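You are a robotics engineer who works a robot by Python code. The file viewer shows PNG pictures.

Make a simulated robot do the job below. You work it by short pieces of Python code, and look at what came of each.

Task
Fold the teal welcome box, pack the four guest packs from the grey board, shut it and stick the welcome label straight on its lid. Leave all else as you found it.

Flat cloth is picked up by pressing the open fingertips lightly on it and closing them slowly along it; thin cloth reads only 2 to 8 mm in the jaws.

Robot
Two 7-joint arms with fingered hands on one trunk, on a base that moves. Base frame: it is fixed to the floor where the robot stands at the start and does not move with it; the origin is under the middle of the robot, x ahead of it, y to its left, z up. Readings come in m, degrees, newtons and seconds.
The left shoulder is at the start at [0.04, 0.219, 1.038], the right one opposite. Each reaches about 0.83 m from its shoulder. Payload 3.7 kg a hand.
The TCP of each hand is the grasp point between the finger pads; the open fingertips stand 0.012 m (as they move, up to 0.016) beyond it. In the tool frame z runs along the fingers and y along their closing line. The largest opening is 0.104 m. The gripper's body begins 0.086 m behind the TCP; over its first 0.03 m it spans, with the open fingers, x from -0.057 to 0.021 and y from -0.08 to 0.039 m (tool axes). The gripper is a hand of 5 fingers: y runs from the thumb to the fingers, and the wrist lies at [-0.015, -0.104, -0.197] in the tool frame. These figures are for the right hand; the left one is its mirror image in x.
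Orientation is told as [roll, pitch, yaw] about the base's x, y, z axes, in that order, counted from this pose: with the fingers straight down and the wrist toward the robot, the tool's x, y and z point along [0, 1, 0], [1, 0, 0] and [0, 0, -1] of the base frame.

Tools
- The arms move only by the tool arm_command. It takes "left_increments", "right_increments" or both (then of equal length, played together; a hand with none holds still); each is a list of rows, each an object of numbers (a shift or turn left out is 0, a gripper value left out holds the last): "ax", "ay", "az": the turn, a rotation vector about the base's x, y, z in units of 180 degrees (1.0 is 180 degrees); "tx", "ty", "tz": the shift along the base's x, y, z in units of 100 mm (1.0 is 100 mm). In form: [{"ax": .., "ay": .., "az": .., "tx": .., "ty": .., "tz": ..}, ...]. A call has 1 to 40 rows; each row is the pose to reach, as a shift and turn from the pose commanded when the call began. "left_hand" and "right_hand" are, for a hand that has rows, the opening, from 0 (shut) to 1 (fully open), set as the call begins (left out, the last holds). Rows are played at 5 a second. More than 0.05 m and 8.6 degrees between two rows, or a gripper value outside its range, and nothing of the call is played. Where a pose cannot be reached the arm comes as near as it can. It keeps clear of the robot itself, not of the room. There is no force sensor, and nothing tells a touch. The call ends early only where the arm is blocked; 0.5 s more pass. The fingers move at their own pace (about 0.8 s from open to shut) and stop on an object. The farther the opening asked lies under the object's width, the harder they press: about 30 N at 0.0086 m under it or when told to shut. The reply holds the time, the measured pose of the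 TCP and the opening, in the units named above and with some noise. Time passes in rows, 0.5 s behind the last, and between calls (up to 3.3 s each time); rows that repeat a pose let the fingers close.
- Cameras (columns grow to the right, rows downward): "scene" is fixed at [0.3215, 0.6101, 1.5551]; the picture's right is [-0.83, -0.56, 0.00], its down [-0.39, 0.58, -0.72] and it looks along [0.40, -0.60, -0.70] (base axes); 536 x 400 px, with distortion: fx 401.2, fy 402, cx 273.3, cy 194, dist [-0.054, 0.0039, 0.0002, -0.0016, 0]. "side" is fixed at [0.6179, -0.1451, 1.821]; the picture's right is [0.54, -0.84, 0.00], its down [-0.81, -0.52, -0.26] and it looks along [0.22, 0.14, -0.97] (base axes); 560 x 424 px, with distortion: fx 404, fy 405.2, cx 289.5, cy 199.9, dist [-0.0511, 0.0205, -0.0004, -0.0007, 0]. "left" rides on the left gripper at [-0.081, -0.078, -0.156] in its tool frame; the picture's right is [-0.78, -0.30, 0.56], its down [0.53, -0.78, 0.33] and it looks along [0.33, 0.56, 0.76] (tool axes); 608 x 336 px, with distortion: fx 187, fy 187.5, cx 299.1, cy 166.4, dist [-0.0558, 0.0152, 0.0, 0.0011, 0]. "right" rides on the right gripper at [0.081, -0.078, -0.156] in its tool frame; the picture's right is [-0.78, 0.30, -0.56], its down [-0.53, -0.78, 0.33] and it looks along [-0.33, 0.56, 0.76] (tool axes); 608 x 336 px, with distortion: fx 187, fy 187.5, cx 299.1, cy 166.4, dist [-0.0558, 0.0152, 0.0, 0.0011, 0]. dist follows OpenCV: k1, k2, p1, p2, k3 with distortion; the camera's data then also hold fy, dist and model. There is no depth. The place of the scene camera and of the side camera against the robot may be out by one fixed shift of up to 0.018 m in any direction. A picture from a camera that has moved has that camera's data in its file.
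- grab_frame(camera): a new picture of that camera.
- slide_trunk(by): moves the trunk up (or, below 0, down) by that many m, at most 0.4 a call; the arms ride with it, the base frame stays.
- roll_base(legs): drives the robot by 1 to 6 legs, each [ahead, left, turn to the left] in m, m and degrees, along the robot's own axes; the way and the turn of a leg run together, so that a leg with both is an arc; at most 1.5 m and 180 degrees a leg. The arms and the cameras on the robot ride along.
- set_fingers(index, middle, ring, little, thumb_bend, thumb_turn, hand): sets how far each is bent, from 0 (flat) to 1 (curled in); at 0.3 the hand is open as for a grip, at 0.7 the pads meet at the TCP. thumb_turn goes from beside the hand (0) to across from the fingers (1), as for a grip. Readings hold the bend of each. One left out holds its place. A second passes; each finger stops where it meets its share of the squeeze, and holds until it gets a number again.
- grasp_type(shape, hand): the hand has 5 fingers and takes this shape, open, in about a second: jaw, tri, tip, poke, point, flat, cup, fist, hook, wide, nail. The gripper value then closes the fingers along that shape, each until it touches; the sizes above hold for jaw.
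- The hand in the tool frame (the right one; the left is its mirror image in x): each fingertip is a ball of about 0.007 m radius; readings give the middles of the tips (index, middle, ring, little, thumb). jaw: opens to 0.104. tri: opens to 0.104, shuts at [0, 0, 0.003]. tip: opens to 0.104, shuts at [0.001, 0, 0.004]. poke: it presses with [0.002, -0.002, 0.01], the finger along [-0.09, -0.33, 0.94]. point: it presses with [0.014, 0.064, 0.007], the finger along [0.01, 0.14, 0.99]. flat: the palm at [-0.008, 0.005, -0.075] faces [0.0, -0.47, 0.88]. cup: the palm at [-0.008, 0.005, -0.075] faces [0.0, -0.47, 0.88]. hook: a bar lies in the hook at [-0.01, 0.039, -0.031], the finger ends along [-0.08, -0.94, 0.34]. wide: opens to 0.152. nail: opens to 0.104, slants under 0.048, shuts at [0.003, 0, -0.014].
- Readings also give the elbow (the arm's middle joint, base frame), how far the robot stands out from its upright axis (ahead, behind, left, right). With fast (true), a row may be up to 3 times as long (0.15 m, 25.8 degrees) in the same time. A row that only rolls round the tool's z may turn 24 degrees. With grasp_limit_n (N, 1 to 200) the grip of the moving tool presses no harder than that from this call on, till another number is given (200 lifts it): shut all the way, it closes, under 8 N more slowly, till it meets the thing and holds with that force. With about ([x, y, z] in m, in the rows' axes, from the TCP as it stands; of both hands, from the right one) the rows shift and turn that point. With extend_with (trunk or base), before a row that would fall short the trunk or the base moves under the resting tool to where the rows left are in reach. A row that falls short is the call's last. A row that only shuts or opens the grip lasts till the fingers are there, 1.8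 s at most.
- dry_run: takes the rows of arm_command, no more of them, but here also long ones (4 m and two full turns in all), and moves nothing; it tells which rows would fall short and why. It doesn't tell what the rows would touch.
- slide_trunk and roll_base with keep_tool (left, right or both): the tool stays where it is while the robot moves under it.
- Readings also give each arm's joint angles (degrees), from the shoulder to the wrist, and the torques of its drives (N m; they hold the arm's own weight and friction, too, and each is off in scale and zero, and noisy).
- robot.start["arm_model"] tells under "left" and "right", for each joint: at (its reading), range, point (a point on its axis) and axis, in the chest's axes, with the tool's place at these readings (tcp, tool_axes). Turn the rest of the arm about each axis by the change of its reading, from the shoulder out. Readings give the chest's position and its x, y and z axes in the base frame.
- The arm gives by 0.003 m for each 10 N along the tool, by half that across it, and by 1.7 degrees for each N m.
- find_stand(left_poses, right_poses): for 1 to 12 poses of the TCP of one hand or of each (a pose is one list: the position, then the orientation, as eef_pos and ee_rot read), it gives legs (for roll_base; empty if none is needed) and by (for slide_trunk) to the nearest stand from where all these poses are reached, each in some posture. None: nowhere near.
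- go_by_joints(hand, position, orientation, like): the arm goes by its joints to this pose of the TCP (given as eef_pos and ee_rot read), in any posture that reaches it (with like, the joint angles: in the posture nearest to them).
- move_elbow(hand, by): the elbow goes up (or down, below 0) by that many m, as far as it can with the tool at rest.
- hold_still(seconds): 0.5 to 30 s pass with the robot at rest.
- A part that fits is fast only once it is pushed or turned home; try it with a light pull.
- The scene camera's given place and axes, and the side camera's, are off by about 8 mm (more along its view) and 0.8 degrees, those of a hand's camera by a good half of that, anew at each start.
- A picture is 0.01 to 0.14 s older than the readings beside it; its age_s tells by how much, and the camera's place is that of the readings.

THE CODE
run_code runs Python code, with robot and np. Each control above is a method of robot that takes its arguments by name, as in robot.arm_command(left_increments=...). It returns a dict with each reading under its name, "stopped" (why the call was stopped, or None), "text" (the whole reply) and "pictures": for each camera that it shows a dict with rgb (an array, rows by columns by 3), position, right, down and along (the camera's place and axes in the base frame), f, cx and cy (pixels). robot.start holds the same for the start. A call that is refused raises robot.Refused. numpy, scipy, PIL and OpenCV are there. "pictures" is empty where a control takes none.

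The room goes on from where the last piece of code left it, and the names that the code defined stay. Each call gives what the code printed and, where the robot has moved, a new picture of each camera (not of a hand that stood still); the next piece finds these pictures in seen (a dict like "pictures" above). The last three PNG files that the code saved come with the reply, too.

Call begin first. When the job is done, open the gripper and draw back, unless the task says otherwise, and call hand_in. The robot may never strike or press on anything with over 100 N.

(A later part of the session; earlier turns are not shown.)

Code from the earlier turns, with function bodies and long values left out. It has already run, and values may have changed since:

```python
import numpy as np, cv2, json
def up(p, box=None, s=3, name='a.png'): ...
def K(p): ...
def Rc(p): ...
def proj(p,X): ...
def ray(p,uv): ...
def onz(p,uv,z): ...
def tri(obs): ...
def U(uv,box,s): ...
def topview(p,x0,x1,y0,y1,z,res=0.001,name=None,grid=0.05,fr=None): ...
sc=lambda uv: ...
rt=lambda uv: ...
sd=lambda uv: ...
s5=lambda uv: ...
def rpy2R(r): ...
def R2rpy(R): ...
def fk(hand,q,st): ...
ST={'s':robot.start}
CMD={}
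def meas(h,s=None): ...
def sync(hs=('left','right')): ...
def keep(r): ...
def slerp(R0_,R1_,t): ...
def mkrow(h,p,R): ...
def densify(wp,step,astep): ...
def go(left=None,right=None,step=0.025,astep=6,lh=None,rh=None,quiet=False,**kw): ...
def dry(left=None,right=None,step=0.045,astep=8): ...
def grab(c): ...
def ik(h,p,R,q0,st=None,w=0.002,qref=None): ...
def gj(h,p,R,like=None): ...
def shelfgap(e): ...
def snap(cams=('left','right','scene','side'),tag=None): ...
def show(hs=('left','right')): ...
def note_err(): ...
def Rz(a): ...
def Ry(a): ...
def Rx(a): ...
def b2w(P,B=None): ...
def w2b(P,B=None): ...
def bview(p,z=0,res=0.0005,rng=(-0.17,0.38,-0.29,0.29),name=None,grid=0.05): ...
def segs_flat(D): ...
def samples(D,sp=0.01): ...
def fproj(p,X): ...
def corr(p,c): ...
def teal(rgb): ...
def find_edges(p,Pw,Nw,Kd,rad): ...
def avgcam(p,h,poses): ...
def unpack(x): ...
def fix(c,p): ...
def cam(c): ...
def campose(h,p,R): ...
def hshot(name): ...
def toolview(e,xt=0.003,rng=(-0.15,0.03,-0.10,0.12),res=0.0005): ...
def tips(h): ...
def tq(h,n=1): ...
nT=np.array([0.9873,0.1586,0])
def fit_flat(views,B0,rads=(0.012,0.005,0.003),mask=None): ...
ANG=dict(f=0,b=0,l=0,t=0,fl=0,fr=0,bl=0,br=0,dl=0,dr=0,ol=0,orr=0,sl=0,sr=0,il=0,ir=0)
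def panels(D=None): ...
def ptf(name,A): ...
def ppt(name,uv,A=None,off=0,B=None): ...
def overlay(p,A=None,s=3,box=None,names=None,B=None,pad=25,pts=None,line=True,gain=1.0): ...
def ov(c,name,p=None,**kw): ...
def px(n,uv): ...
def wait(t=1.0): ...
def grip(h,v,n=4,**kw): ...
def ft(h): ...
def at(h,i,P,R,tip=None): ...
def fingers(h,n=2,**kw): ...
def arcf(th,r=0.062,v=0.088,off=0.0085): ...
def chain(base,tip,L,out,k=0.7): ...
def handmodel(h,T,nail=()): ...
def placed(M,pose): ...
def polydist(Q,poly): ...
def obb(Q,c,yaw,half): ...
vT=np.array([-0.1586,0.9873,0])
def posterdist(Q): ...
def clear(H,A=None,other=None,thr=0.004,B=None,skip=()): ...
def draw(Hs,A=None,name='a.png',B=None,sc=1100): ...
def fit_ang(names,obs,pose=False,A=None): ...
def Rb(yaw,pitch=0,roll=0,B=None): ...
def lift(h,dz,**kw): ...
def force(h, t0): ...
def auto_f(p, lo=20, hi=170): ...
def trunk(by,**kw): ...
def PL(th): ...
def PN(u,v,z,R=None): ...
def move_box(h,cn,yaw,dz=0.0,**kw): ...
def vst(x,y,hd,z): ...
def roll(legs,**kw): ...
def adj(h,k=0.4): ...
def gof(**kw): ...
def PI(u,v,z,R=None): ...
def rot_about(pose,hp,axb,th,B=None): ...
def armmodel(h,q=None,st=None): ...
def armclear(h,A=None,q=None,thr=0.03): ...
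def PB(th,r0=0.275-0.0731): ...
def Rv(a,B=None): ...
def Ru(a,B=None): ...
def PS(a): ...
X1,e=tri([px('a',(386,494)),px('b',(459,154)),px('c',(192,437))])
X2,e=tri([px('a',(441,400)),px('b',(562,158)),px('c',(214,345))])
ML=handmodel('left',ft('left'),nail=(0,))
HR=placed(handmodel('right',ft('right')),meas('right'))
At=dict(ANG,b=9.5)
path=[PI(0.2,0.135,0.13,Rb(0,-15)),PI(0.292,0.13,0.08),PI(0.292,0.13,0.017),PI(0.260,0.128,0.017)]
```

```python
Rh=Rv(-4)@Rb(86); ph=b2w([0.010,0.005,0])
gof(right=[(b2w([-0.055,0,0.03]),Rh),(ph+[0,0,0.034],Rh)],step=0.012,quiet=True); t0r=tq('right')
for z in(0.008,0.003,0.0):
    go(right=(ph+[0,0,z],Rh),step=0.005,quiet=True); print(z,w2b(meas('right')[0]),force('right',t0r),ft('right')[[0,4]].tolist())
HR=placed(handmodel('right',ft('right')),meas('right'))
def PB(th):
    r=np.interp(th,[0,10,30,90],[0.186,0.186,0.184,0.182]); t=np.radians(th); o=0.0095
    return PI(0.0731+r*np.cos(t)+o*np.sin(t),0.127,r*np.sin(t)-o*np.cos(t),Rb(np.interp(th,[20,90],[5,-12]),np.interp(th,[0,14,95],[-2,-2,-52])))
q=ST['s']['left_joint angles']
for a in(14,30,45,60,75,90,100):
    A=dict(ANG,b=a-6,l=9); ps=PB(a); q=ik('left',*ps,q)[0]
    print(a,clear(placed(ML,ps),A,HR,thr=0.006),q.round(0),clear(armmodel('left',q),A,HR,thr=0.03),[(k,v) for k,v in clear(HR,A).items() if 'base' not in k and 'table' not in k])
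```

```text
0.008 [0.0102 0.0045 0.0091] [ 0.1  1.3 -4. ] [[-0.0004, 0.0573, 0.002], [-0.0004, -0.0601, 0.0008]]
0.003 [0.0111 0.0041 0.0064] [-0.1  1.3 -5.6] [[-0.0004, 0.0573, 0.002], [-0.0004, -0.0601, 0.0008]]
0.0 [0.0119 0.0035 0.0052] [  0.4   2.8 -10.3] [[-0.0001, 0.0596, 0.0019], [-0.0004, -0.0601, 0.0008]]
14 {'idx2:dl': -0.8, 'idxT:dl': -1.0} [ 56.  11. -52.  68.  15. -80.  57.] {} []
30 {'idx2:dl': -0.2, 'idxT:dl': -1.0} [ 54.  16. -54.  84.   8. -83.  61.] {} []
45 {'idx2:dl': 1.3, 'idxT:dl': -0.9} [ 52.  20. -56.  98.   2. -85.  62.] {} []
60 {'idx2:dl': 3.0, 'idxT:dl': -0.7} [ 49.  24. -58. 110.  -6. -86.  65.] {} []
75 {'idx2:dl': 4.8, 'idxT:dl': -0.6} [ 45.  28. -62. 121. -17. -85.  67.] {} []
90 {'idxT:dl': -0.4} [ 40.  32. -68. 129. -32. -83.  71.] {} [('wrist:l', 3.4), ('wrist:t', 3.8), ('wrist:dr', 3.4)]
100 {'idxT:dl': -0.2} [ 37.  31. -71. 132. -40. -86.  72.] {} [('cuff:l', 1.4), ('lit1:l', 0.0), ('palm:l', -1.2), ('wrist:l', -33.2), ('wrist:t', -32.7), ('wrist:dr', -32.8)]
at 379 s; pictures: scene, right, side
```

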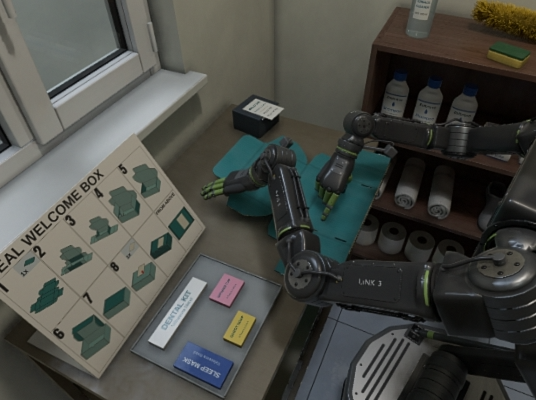

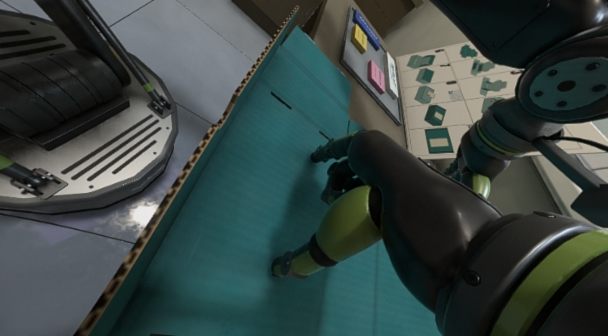

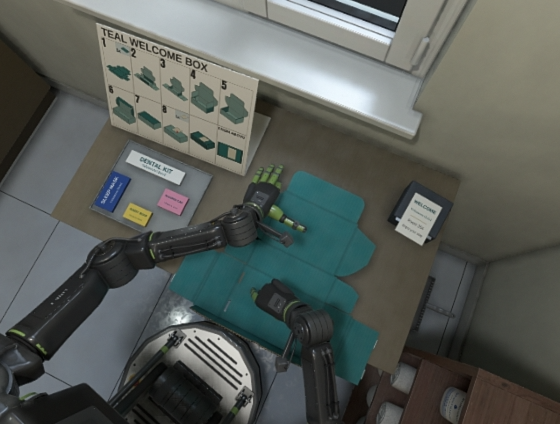

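```python
go(left=[PB(a) for a in np.arange(15,46,3)],step=0.008); print(ft('left')[0],w2b(meas('right')[0]),force('right',t0r),ft('right')[[0,4]].tolist())
A=dict(ANG,b=38,l=10,dl=8)
ov('side','a.png',A=A); ov('scene','c.png',A=A); ov('right','b.png',A=A,box=(200,0,608,336));
```

```text
left [0.7731 0.0464 0.8628] [  0.3 -21.    5. ] err mm [-0.6  1.6 -0.9] deg [ 0.3  0.2 -0.1] open 0.1288 
   q [52.8, 20.5, -56.5, 97.7, 2.5, -85.2, 63.0] elbow [0.4712, 0.2931, 0.9258] 
[-0.0009  0.0291 -0.0143] [0.012  0.0039 0.0056] [  1.2   1.4 -11.3] [[0.0009, 0.0614, 0.0004], [0.0002, -0.0572, 0.0009]]
a.png side (144, 152, 403, 407) 3.9
c.png scene (204, 76, 413, 316) 4.2
b.png right (200, 0, 608, 336) 2.9
at 387 s; pictures: scene, right, left, side, a.png, c.png, b.png
```

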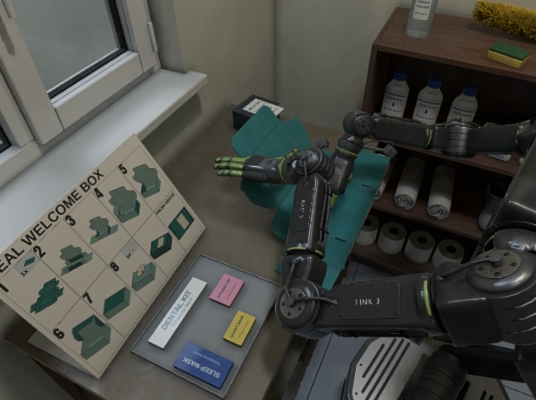

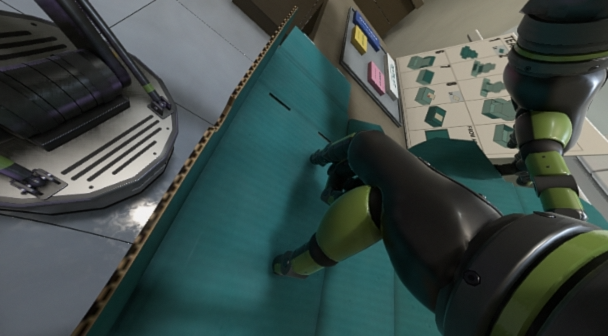

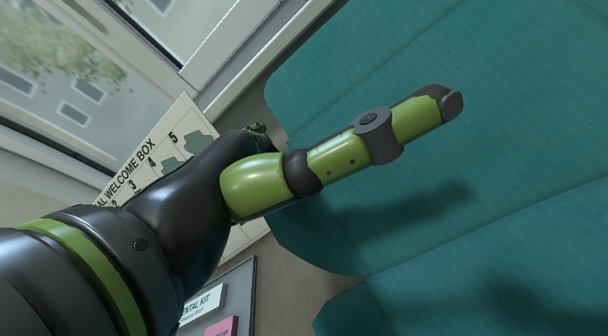

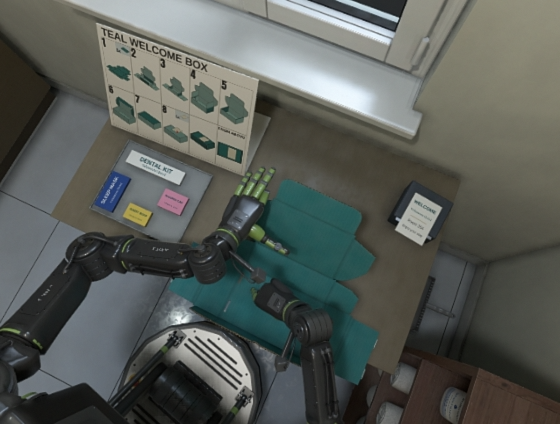

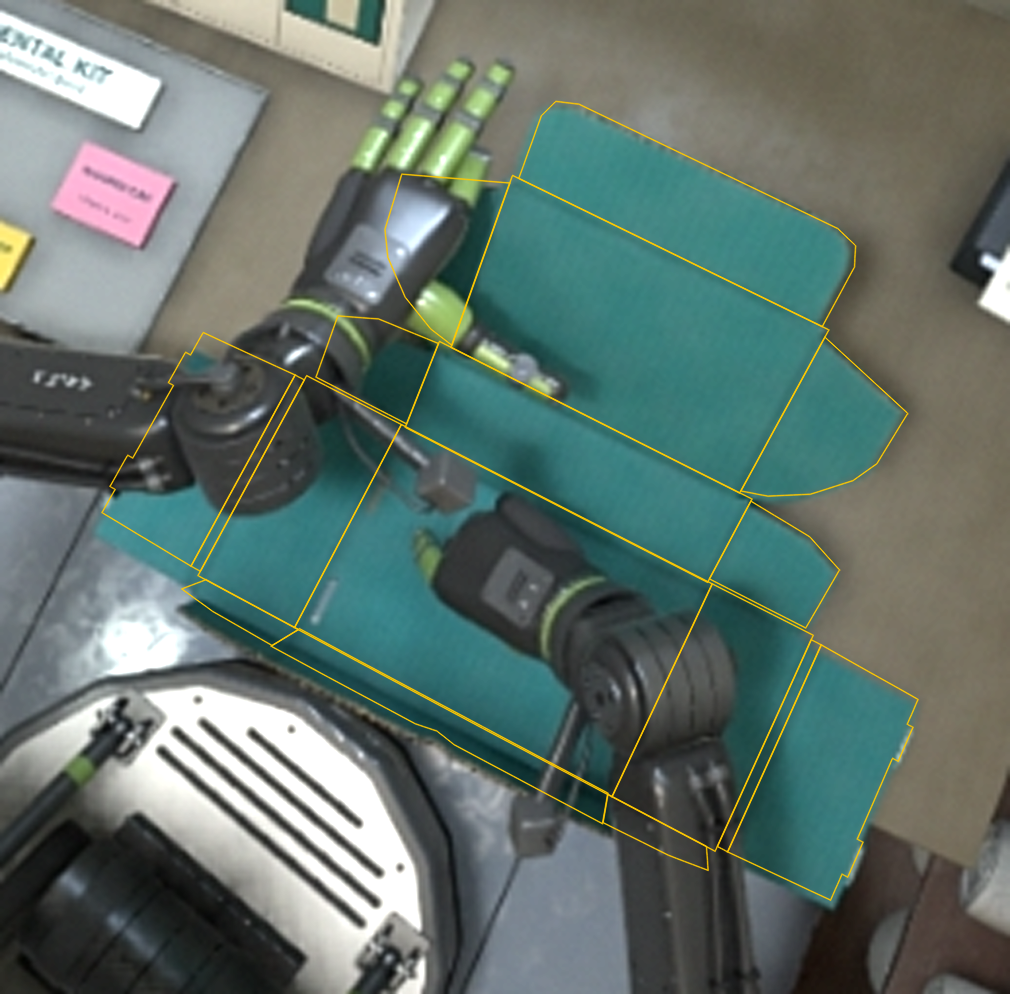

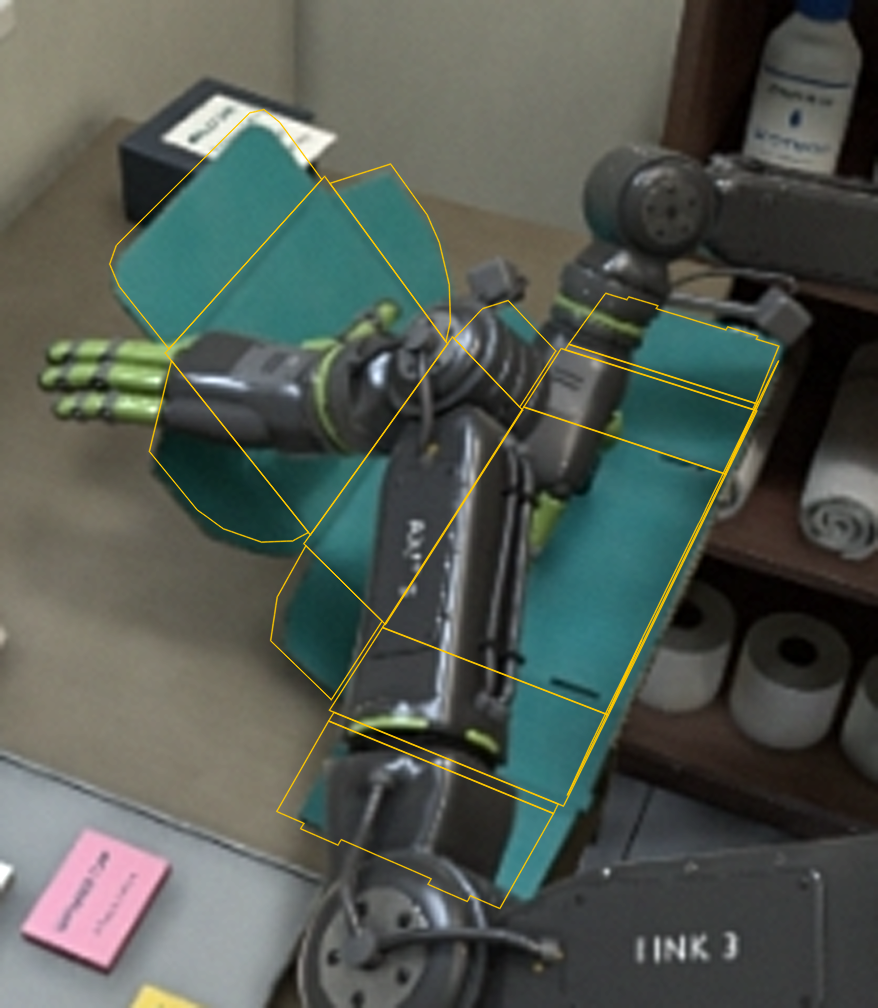

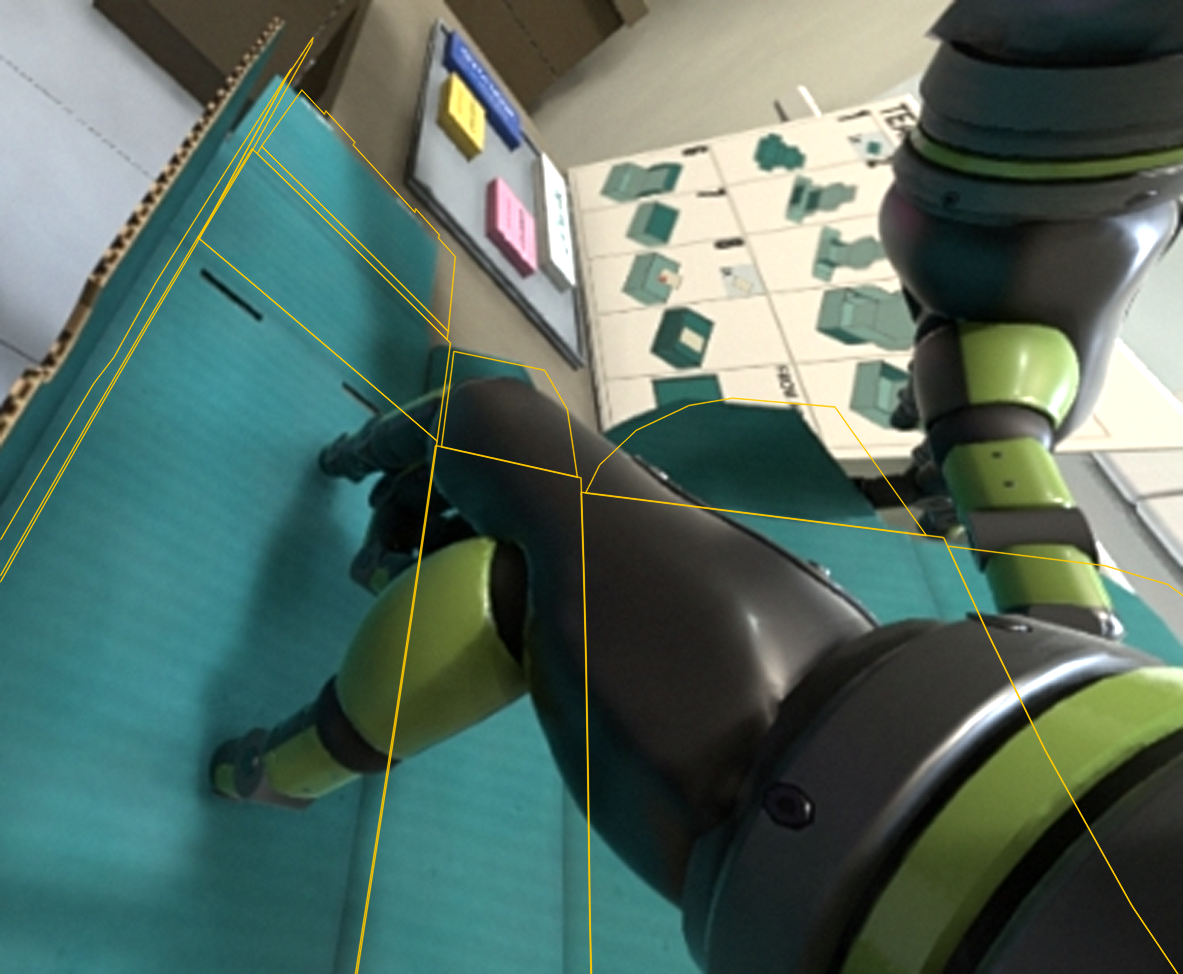

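```python
A,Bn=fit_ang(['b','l'],[(px('a',(97,530)),'il',(-0.067,0.2632)),(px('a',(833,906)),'ir',(-0.067,-0.2632)),(px('a',(917,703)),'ir',(0.067,-0.2632)),
  (px('c',(509,307)),'br',(0.139,-0.154)),(px('c',(388,176)),'dr',(0.259,-0.1659)),(px('a',(907,416)),'dr',(0.259,-0.1659)),(px('a',(840,572)),'br',(0.127,-0.18)),(px('c',(279,640)),'bl',(0.127,0.18))],pose=True,A=A)
BOX=Bn
def PB(th):
    r=np.interp(th,[45,90],[0.185,0.180]); t=np.radians(th); o=0.0095
    return PI(0.0731+r*np.cos(t)+o*np.sin(t),0.127,r*np.sin(t)-o*np.cos(t),Rb(np.interp(th,[20,90],[5,-12]),np.interp(th,[0,14,95],[-2,-2,-52])))
go(left=[PB(a) for a in np.arange(46,83,3)],step=0.008); print(ft('left')[0],w2b(meas('right')[0]),force('right',t0r),ft('right')[[0,4]].tolist())
A=dict(ANG,b=68,l=24,dl=8)
ov('side','a.png',A=A); ov('scene','c.png',A=A);
```

```text
{'b': 42.8, 'l': -1.7} {'c': array([ 0.5943, -0.1062]), 'yaw': 6.835104897708955, 'z': 0.7644} res [ 0.5 -1.  -0.3  0.4  0.1  0.6 -3.7 -0.2 -0.  -1.5 -0.  -1.1 -0.9  2.2  1.9  0.4]
left [0.6766 0.033  0.9124] [  0.  -44.   -3.2] err mm [ 0.4 -1.   0.1] deg [-0. -0.  0.] open 0.1293 
   q [44.2, 29.4, -66.8, 125.6, -24.0, -87.0, 70.4] elbow [0.4347, 0.3391, 0.9004] 
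[-0.0009  0.0302 -0.0143] [0.019  0.0073 0.0066] [ -0.    1.5 -10.9] [[0.0, 0.0604, 0.0018], [0.0004, -0.0576, 0.0006]]
a.png side (143, 213, 403, 409) 4.6
c.png scene (248, 68, 415, 317) 4.0
at 395 s; pictures: scene, left, side, a.png, c.png
```

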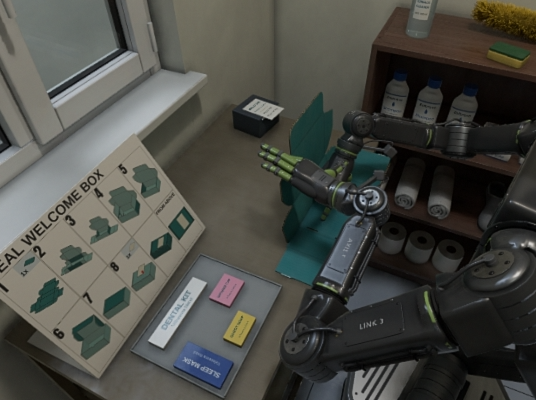

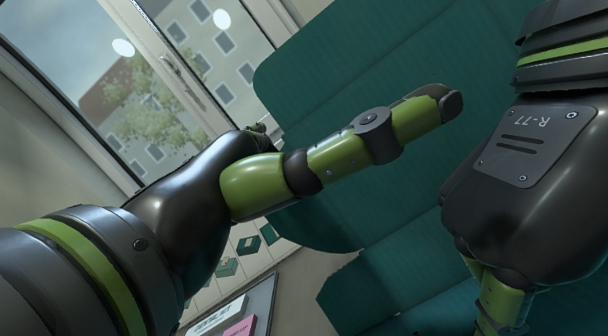

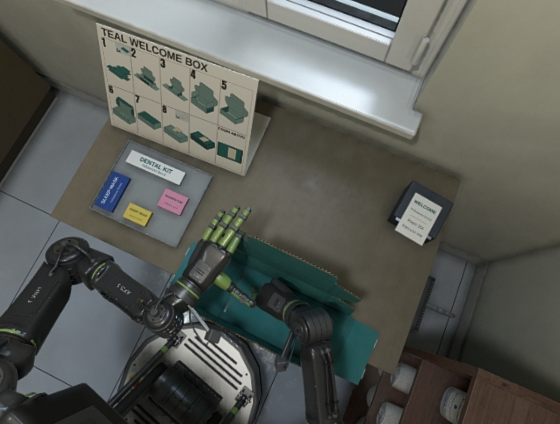

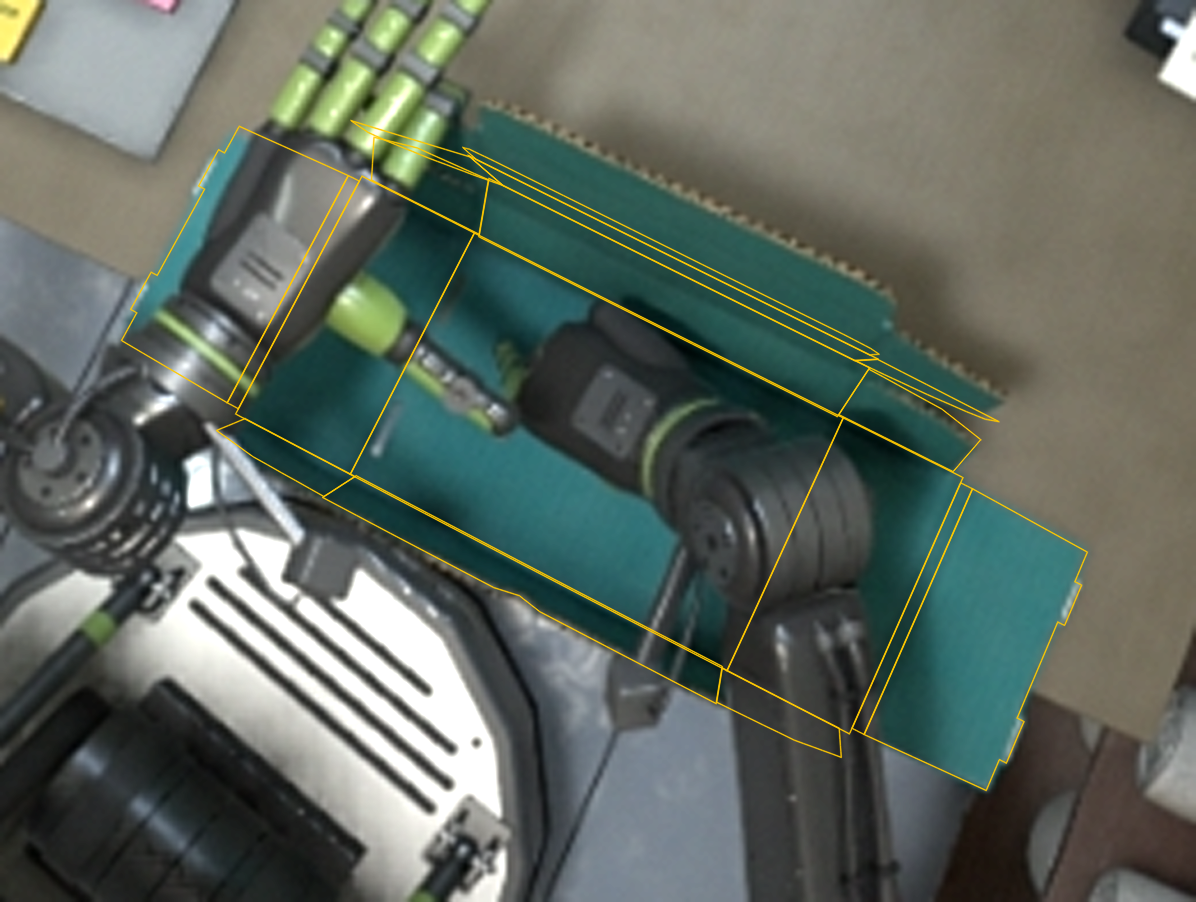

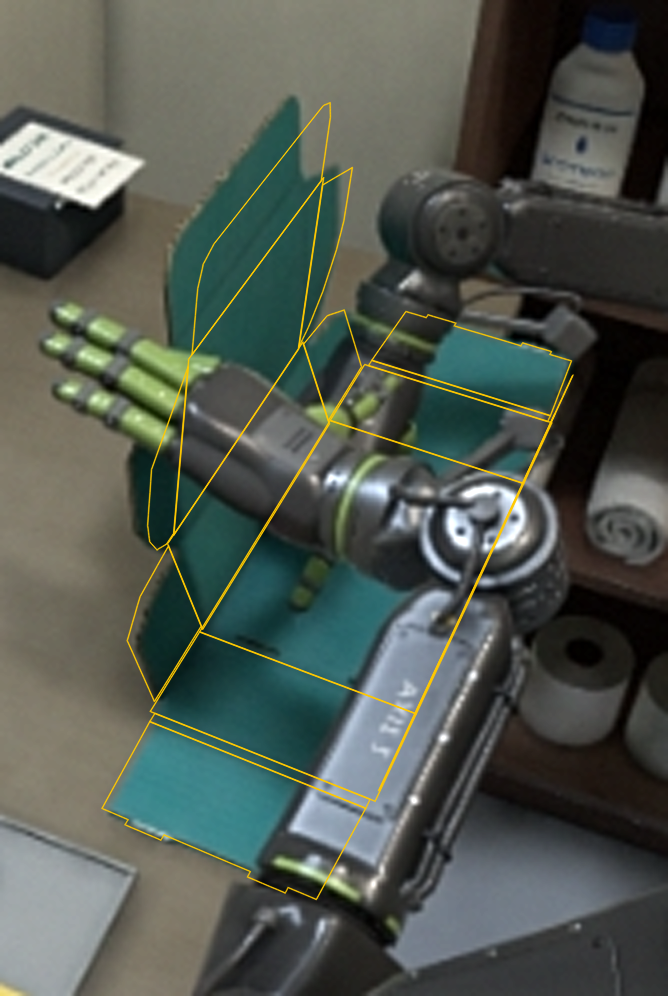

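```python
go(left=[PB(a) for a in np.arange(78,35,-4)],step=0.01,quiet=True); print(ft('left')[0])
A=dict(ANG,b=48,l=0,dl=0)
ov('side','a.png',A=A); ov('left','b.png',A=A,box=(200,0,608,336),pts=[tips('left')[0]]); ov('scene','c.png',A=A);
```

```text
[-0.0015  0.0279 -0.0146]
a.png side (143, 157, 403, 409) 4.0
b.png left (200, 0, 608, 336) 2.9
c.png scene (209, 74, 415, 317) 4.1
at 404 s; pictures: scene, left, side, a.png, b.png, c.png
```

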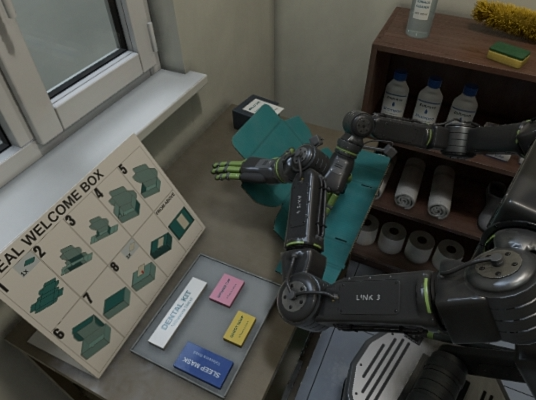

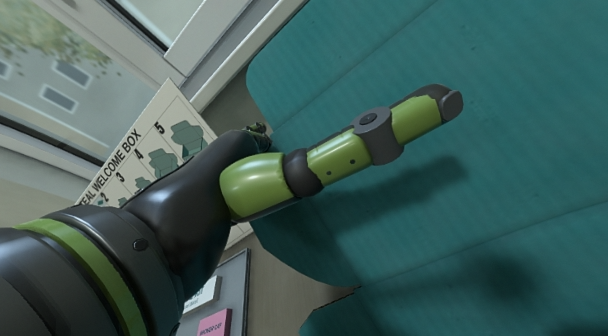

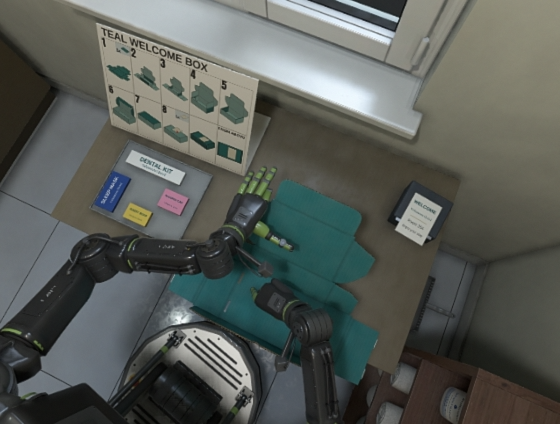

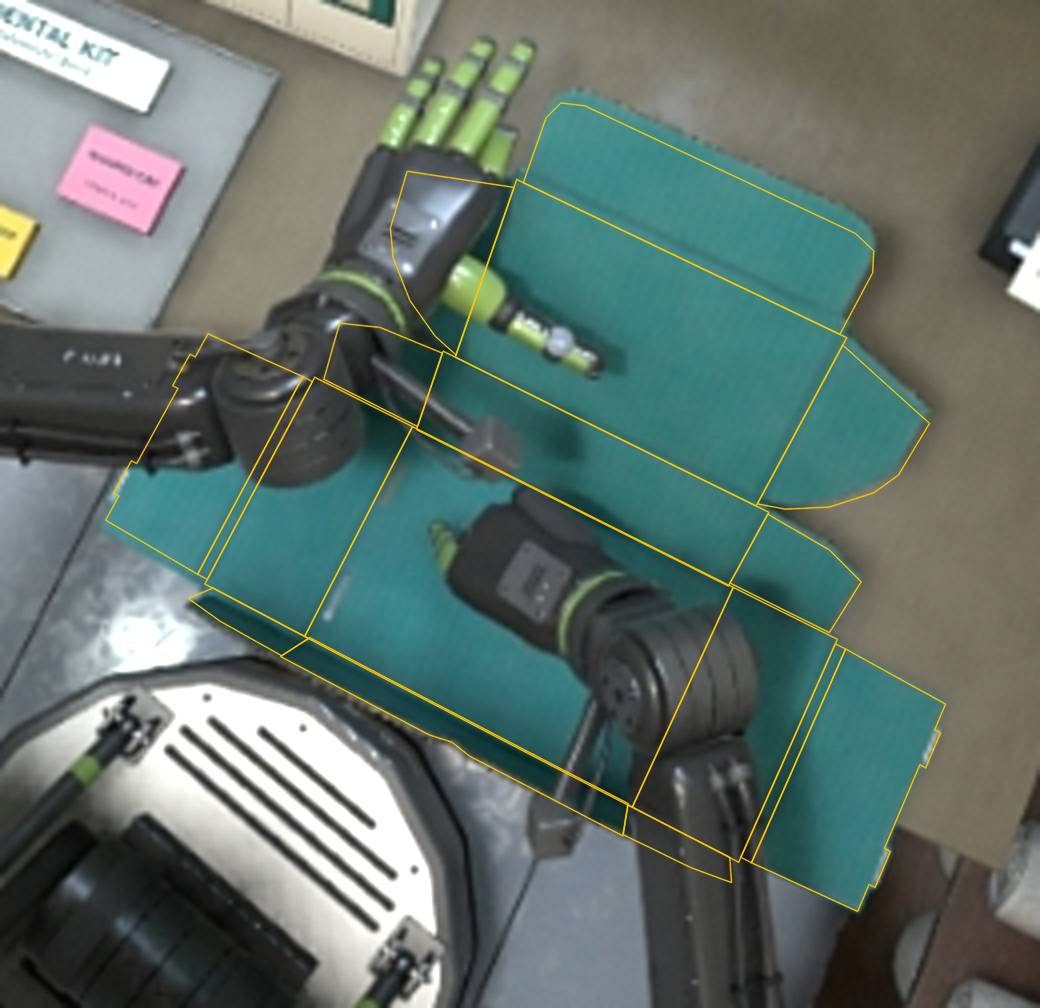

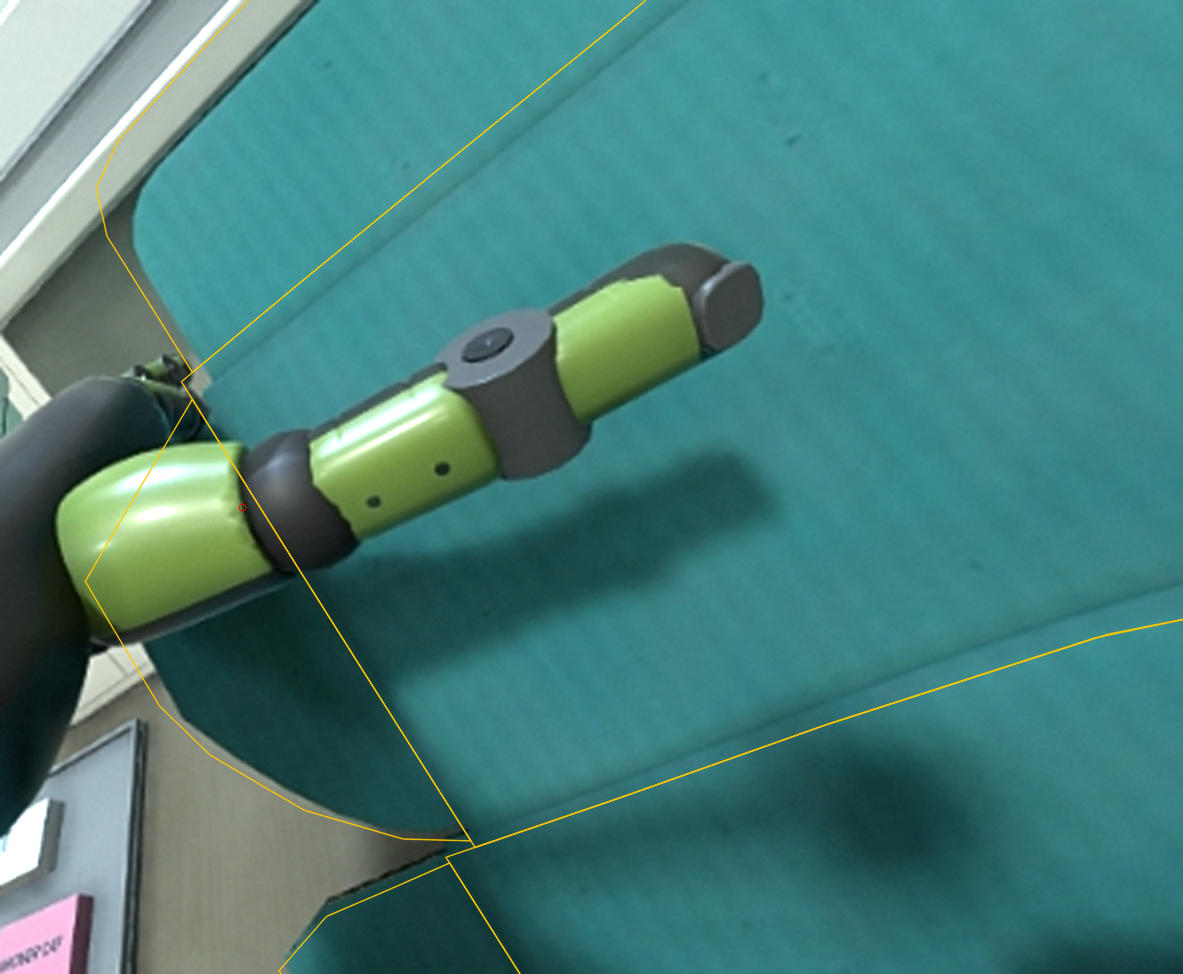

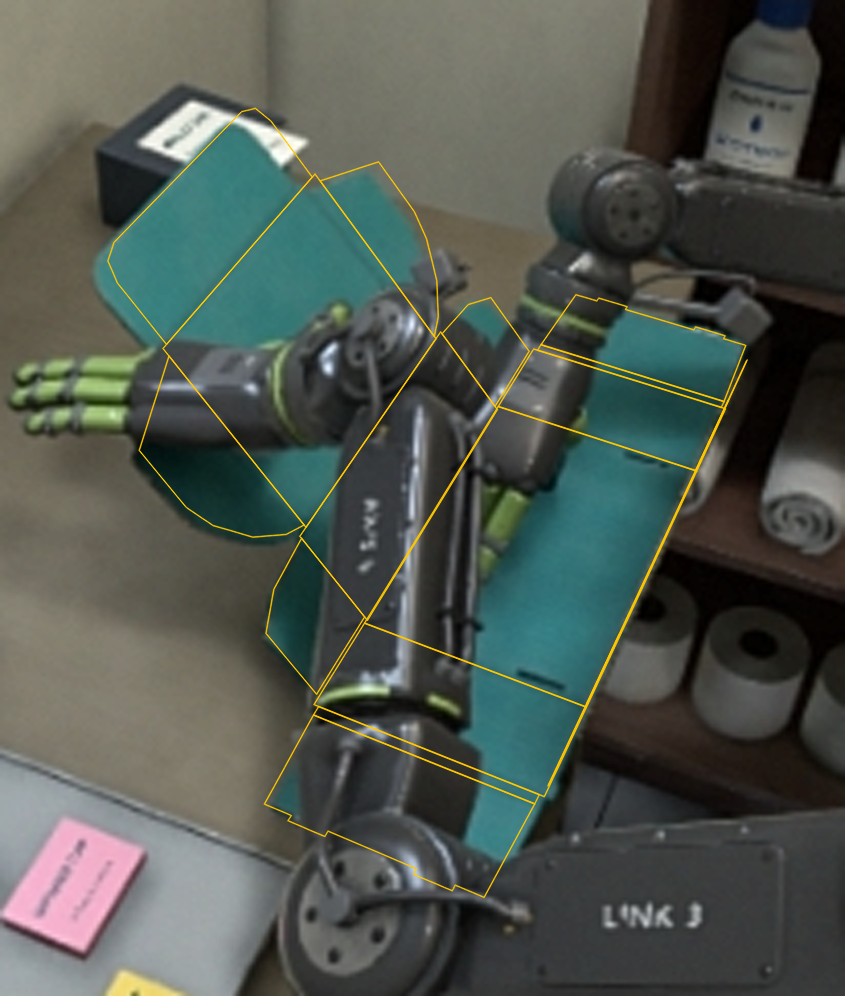

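```python
ANG.update(b=44,l=0,dl=10)
p,R=CMD['left']; d=b2w([np.cos(np.radians(40)),0,np.sin(np.radians(40))])-b2w([0,0,0])
gof(left=[(p+d*0.03,R),(p+d*0.03+[-0.01,0.05,0.04],R),(b2w([0.08,0.27,0.20]),Rb(-25,-25))],step=0.012,quiet=True)
lift('right',0.015,step=0.005); lift('right',0.09)
MASKB=lambda P:(P[:,0]>-0.072)&(P[:,0]<0.072)
BOX=fit_flat([cam('side'),cam('scene'),cam('left')],BOX,mask=MASKB)
Rp=Rv(-20)@Rb(90); MR=handmodel('right',ft('right'))
for u in(-0.105,-0.085): print(clear(placed(MR,(b2w([u,0,0.013]),Rp)),thr=0.015))
q=ik('right',b2w([-0.115,0,0.013]),Rp,ST['s']['right_joint angles']); print(q,shelfgap(q[3]))
ov('side','a.png'); ov('left','b.png',box=(200,0,608,336));
```

```text
fit [ 0.5925 -0.1057  7.3846] [33, 16, 14] rms 0.4
{'lit1:f': -9.3, 'lit2:f': -9.3, 'litT:f': -0.6, 'rng1:f': 0.5, 'rng2:f': 0.5, 'rngT:f': 5.9}
{'idxT:base': 8.6, 'thT:base': 9.2, 'idx1:f': 13.3, 'idx2:f': 5.5, 'idxT:f': 1.9, 'lit1:f': 10.3, 'lit2:f': 5.4, 'litT:f': 5.4, 'mid1:f': -4.3, 'mid2:f': -4.3, 'midT:f': -0.7, 'palm:f': 14.2, 'rng1:f': -2.6, 'rng2:f': -3.1, 'rngT:f': -3.8, 'th1:f': 13.4, 'th2:f': 7.6, 'thT:f': 2.0}
(array([ 24.4667,  49.5789, -44.127 , 131.0257,  67.0632, -64.7994, -50.1875]), np.float64(6.615375562084748e-06), np.float64(0.003045335087825721), array([ 0.2623, -0.4572,  0.9073])) 0.03526409551581951
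a.png side (143, 154, 403, 409) 3.9
b.png left (200, 0, 608, 336) 2.9
at 414 s; pictures: scene, right, left, side, a.png, b.png
```

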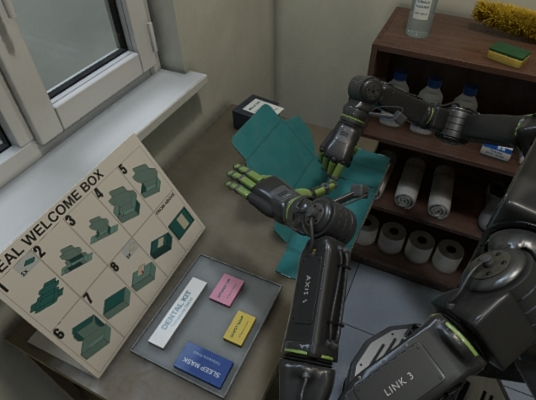

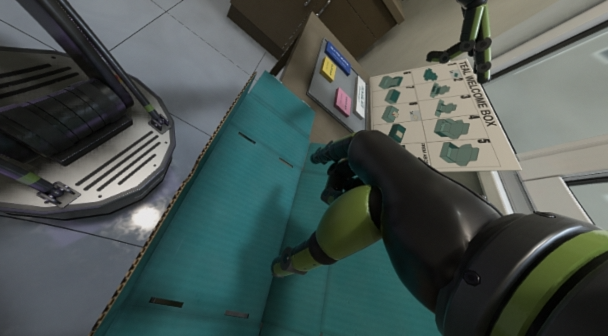

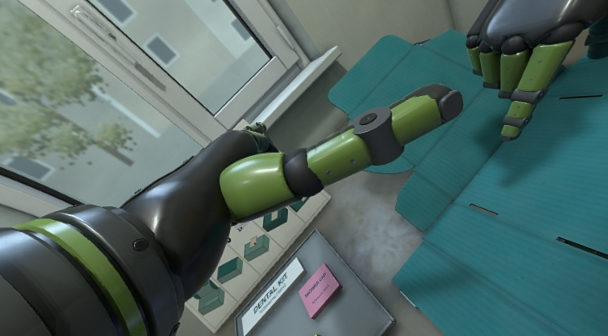

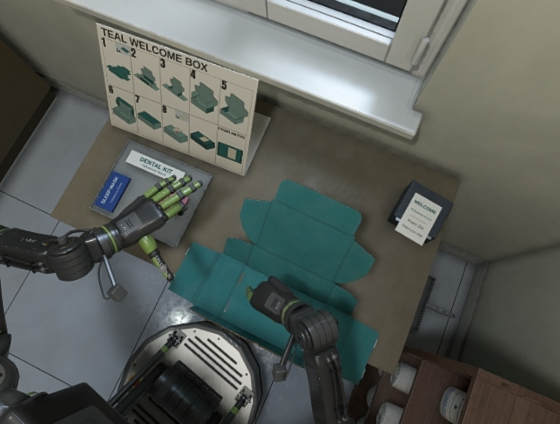

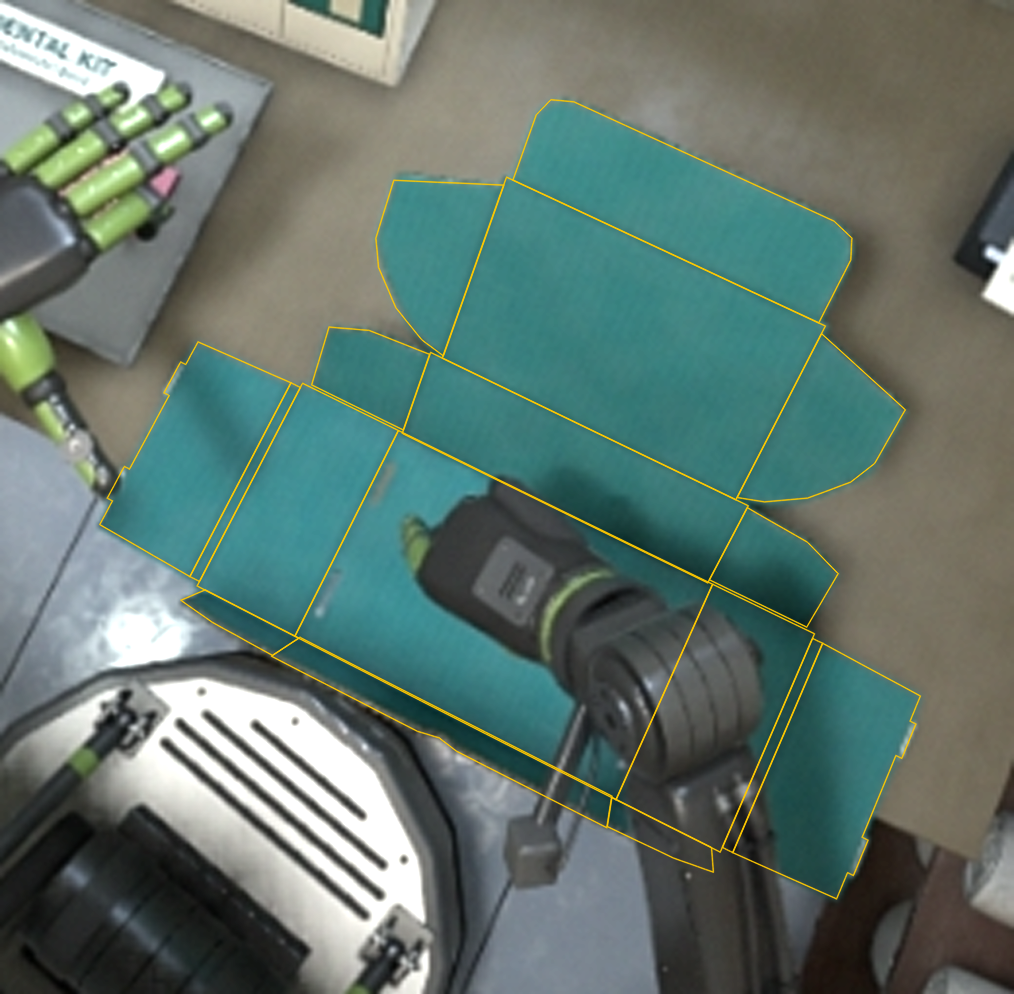

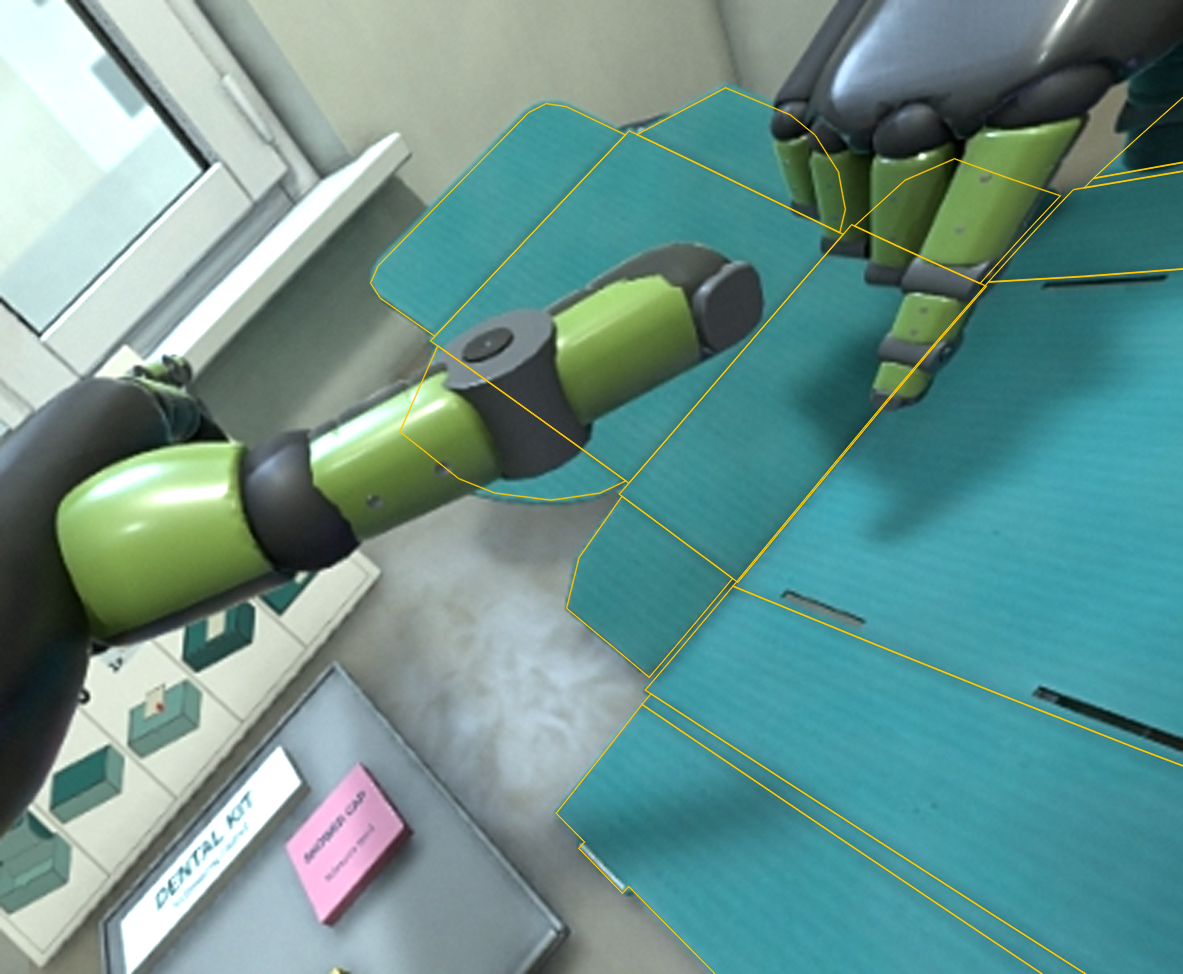

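```python
for ln in(-15,-22,-28):
    Rp=Rv(ln)@Rb(90); pv=b2w([0.0700,0,0.0095])-Rp@np.array([0,0,0.002])
    q=ik('right',pv,Rp,ST['s']['right_joint angles']); print(ln,clear(placed(MR,(pv,Rp)),thr=0.015),q[0].round(0),shelfgap(q[3]))
```

```text
-15 {'idx2:base': 14.4, 'idxT:base': 2.1, 'thT:base': 2.8, 'idx2:b': 14.0, 'idxT:b': 2.0, 'thT:b': 2.6, 'idxT:table': 4.3, 'thT:table': 5.0} [ 48.  26. -48.  85.  77. -74. -67.] 0.10760046932820212
-22 {'idx2:base': 13.7, 'idxT:base': 2.1, 'thT:base': 2.7, 'idx2:b': 14.5, 'idxT:b': 1.9, 'thT:b': 2.5, 'idxT:table': 4.3, 'thT:table': 4.9} [ 45.  28. -47.  91.  74. -69. -69.] 0.09833713817880273
-28 {'idx2:base': 12.9, 'idxT:base': 2.0, 'thT:base': 2.6, 'idx2:b': 14.7, 'idxT:b': 1.8, 'thT:b': 2.5, 'idxT:table': 4.2, 'thT:table': 4.8} [ 42.  30. -47.  96.  71. -64. -70.] 0.09182269573564163
at 414 s; pictures: none, as the robot has not moved
```

```python
Rp=Rv(-18)@Rb(90); off=-Rp@np.array([0,0,0.002])
gof(right=[(b2w([0.045,0,0.09])+off,Rp),(b2w([0.055,0,0.02])+off,Rp)],quiet=True)
go(right=[(b2w([0.066,0,0.0095])+off,Rp),(b2w([0.0735,0,0.0095])+off,Rp)],step=0.004,quiet=True)
cn=(0.633*nT+(-0.194)*vT)[:2]; move_box('right',cn,9.0,step=0.005,astep=1); print(ft('right')[[0,4]])
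go(right=[(CMD['right'][0]+[-0.012,0,0.008],CMD['right'][1]),(b2w([0.0,-0.03,0.13]),Rb(75))],step=0.015,quiet=True)
BOX=fit_flat([cam('side'),cam('scene'),cam('left')],BOX,mask=MASKB)
ov('side','a.png'); ov('right','b.png',box=(0,0,450,336));
```

```text
right [ 0.728  -0.0791  0.7778] [-18.1   0.1  98.9] err mm [0.3 0.6 2. ] deg [-0.1 -0.1 -0.1] open 0.0979 
   q [55.1, 16.0, -47.3, 66.3, 76.6, -73.2, -78.5] elbow [0.4353, -0.314, 0.9326] gap 0.145
[[ 0.0007  0.0584  0.0022]
 [-0.0002 -0.0597  0.0009]]
fit [ 0.6507 -0.0917  8.8074] [29, 27, 28] rms 0.45
a.png side (151, 129, 410, 382) 4.0
b.png right (0, 0, 450, 336) 2.7
at 425 s; pictures: scene, right, side, a.png, b.png
```

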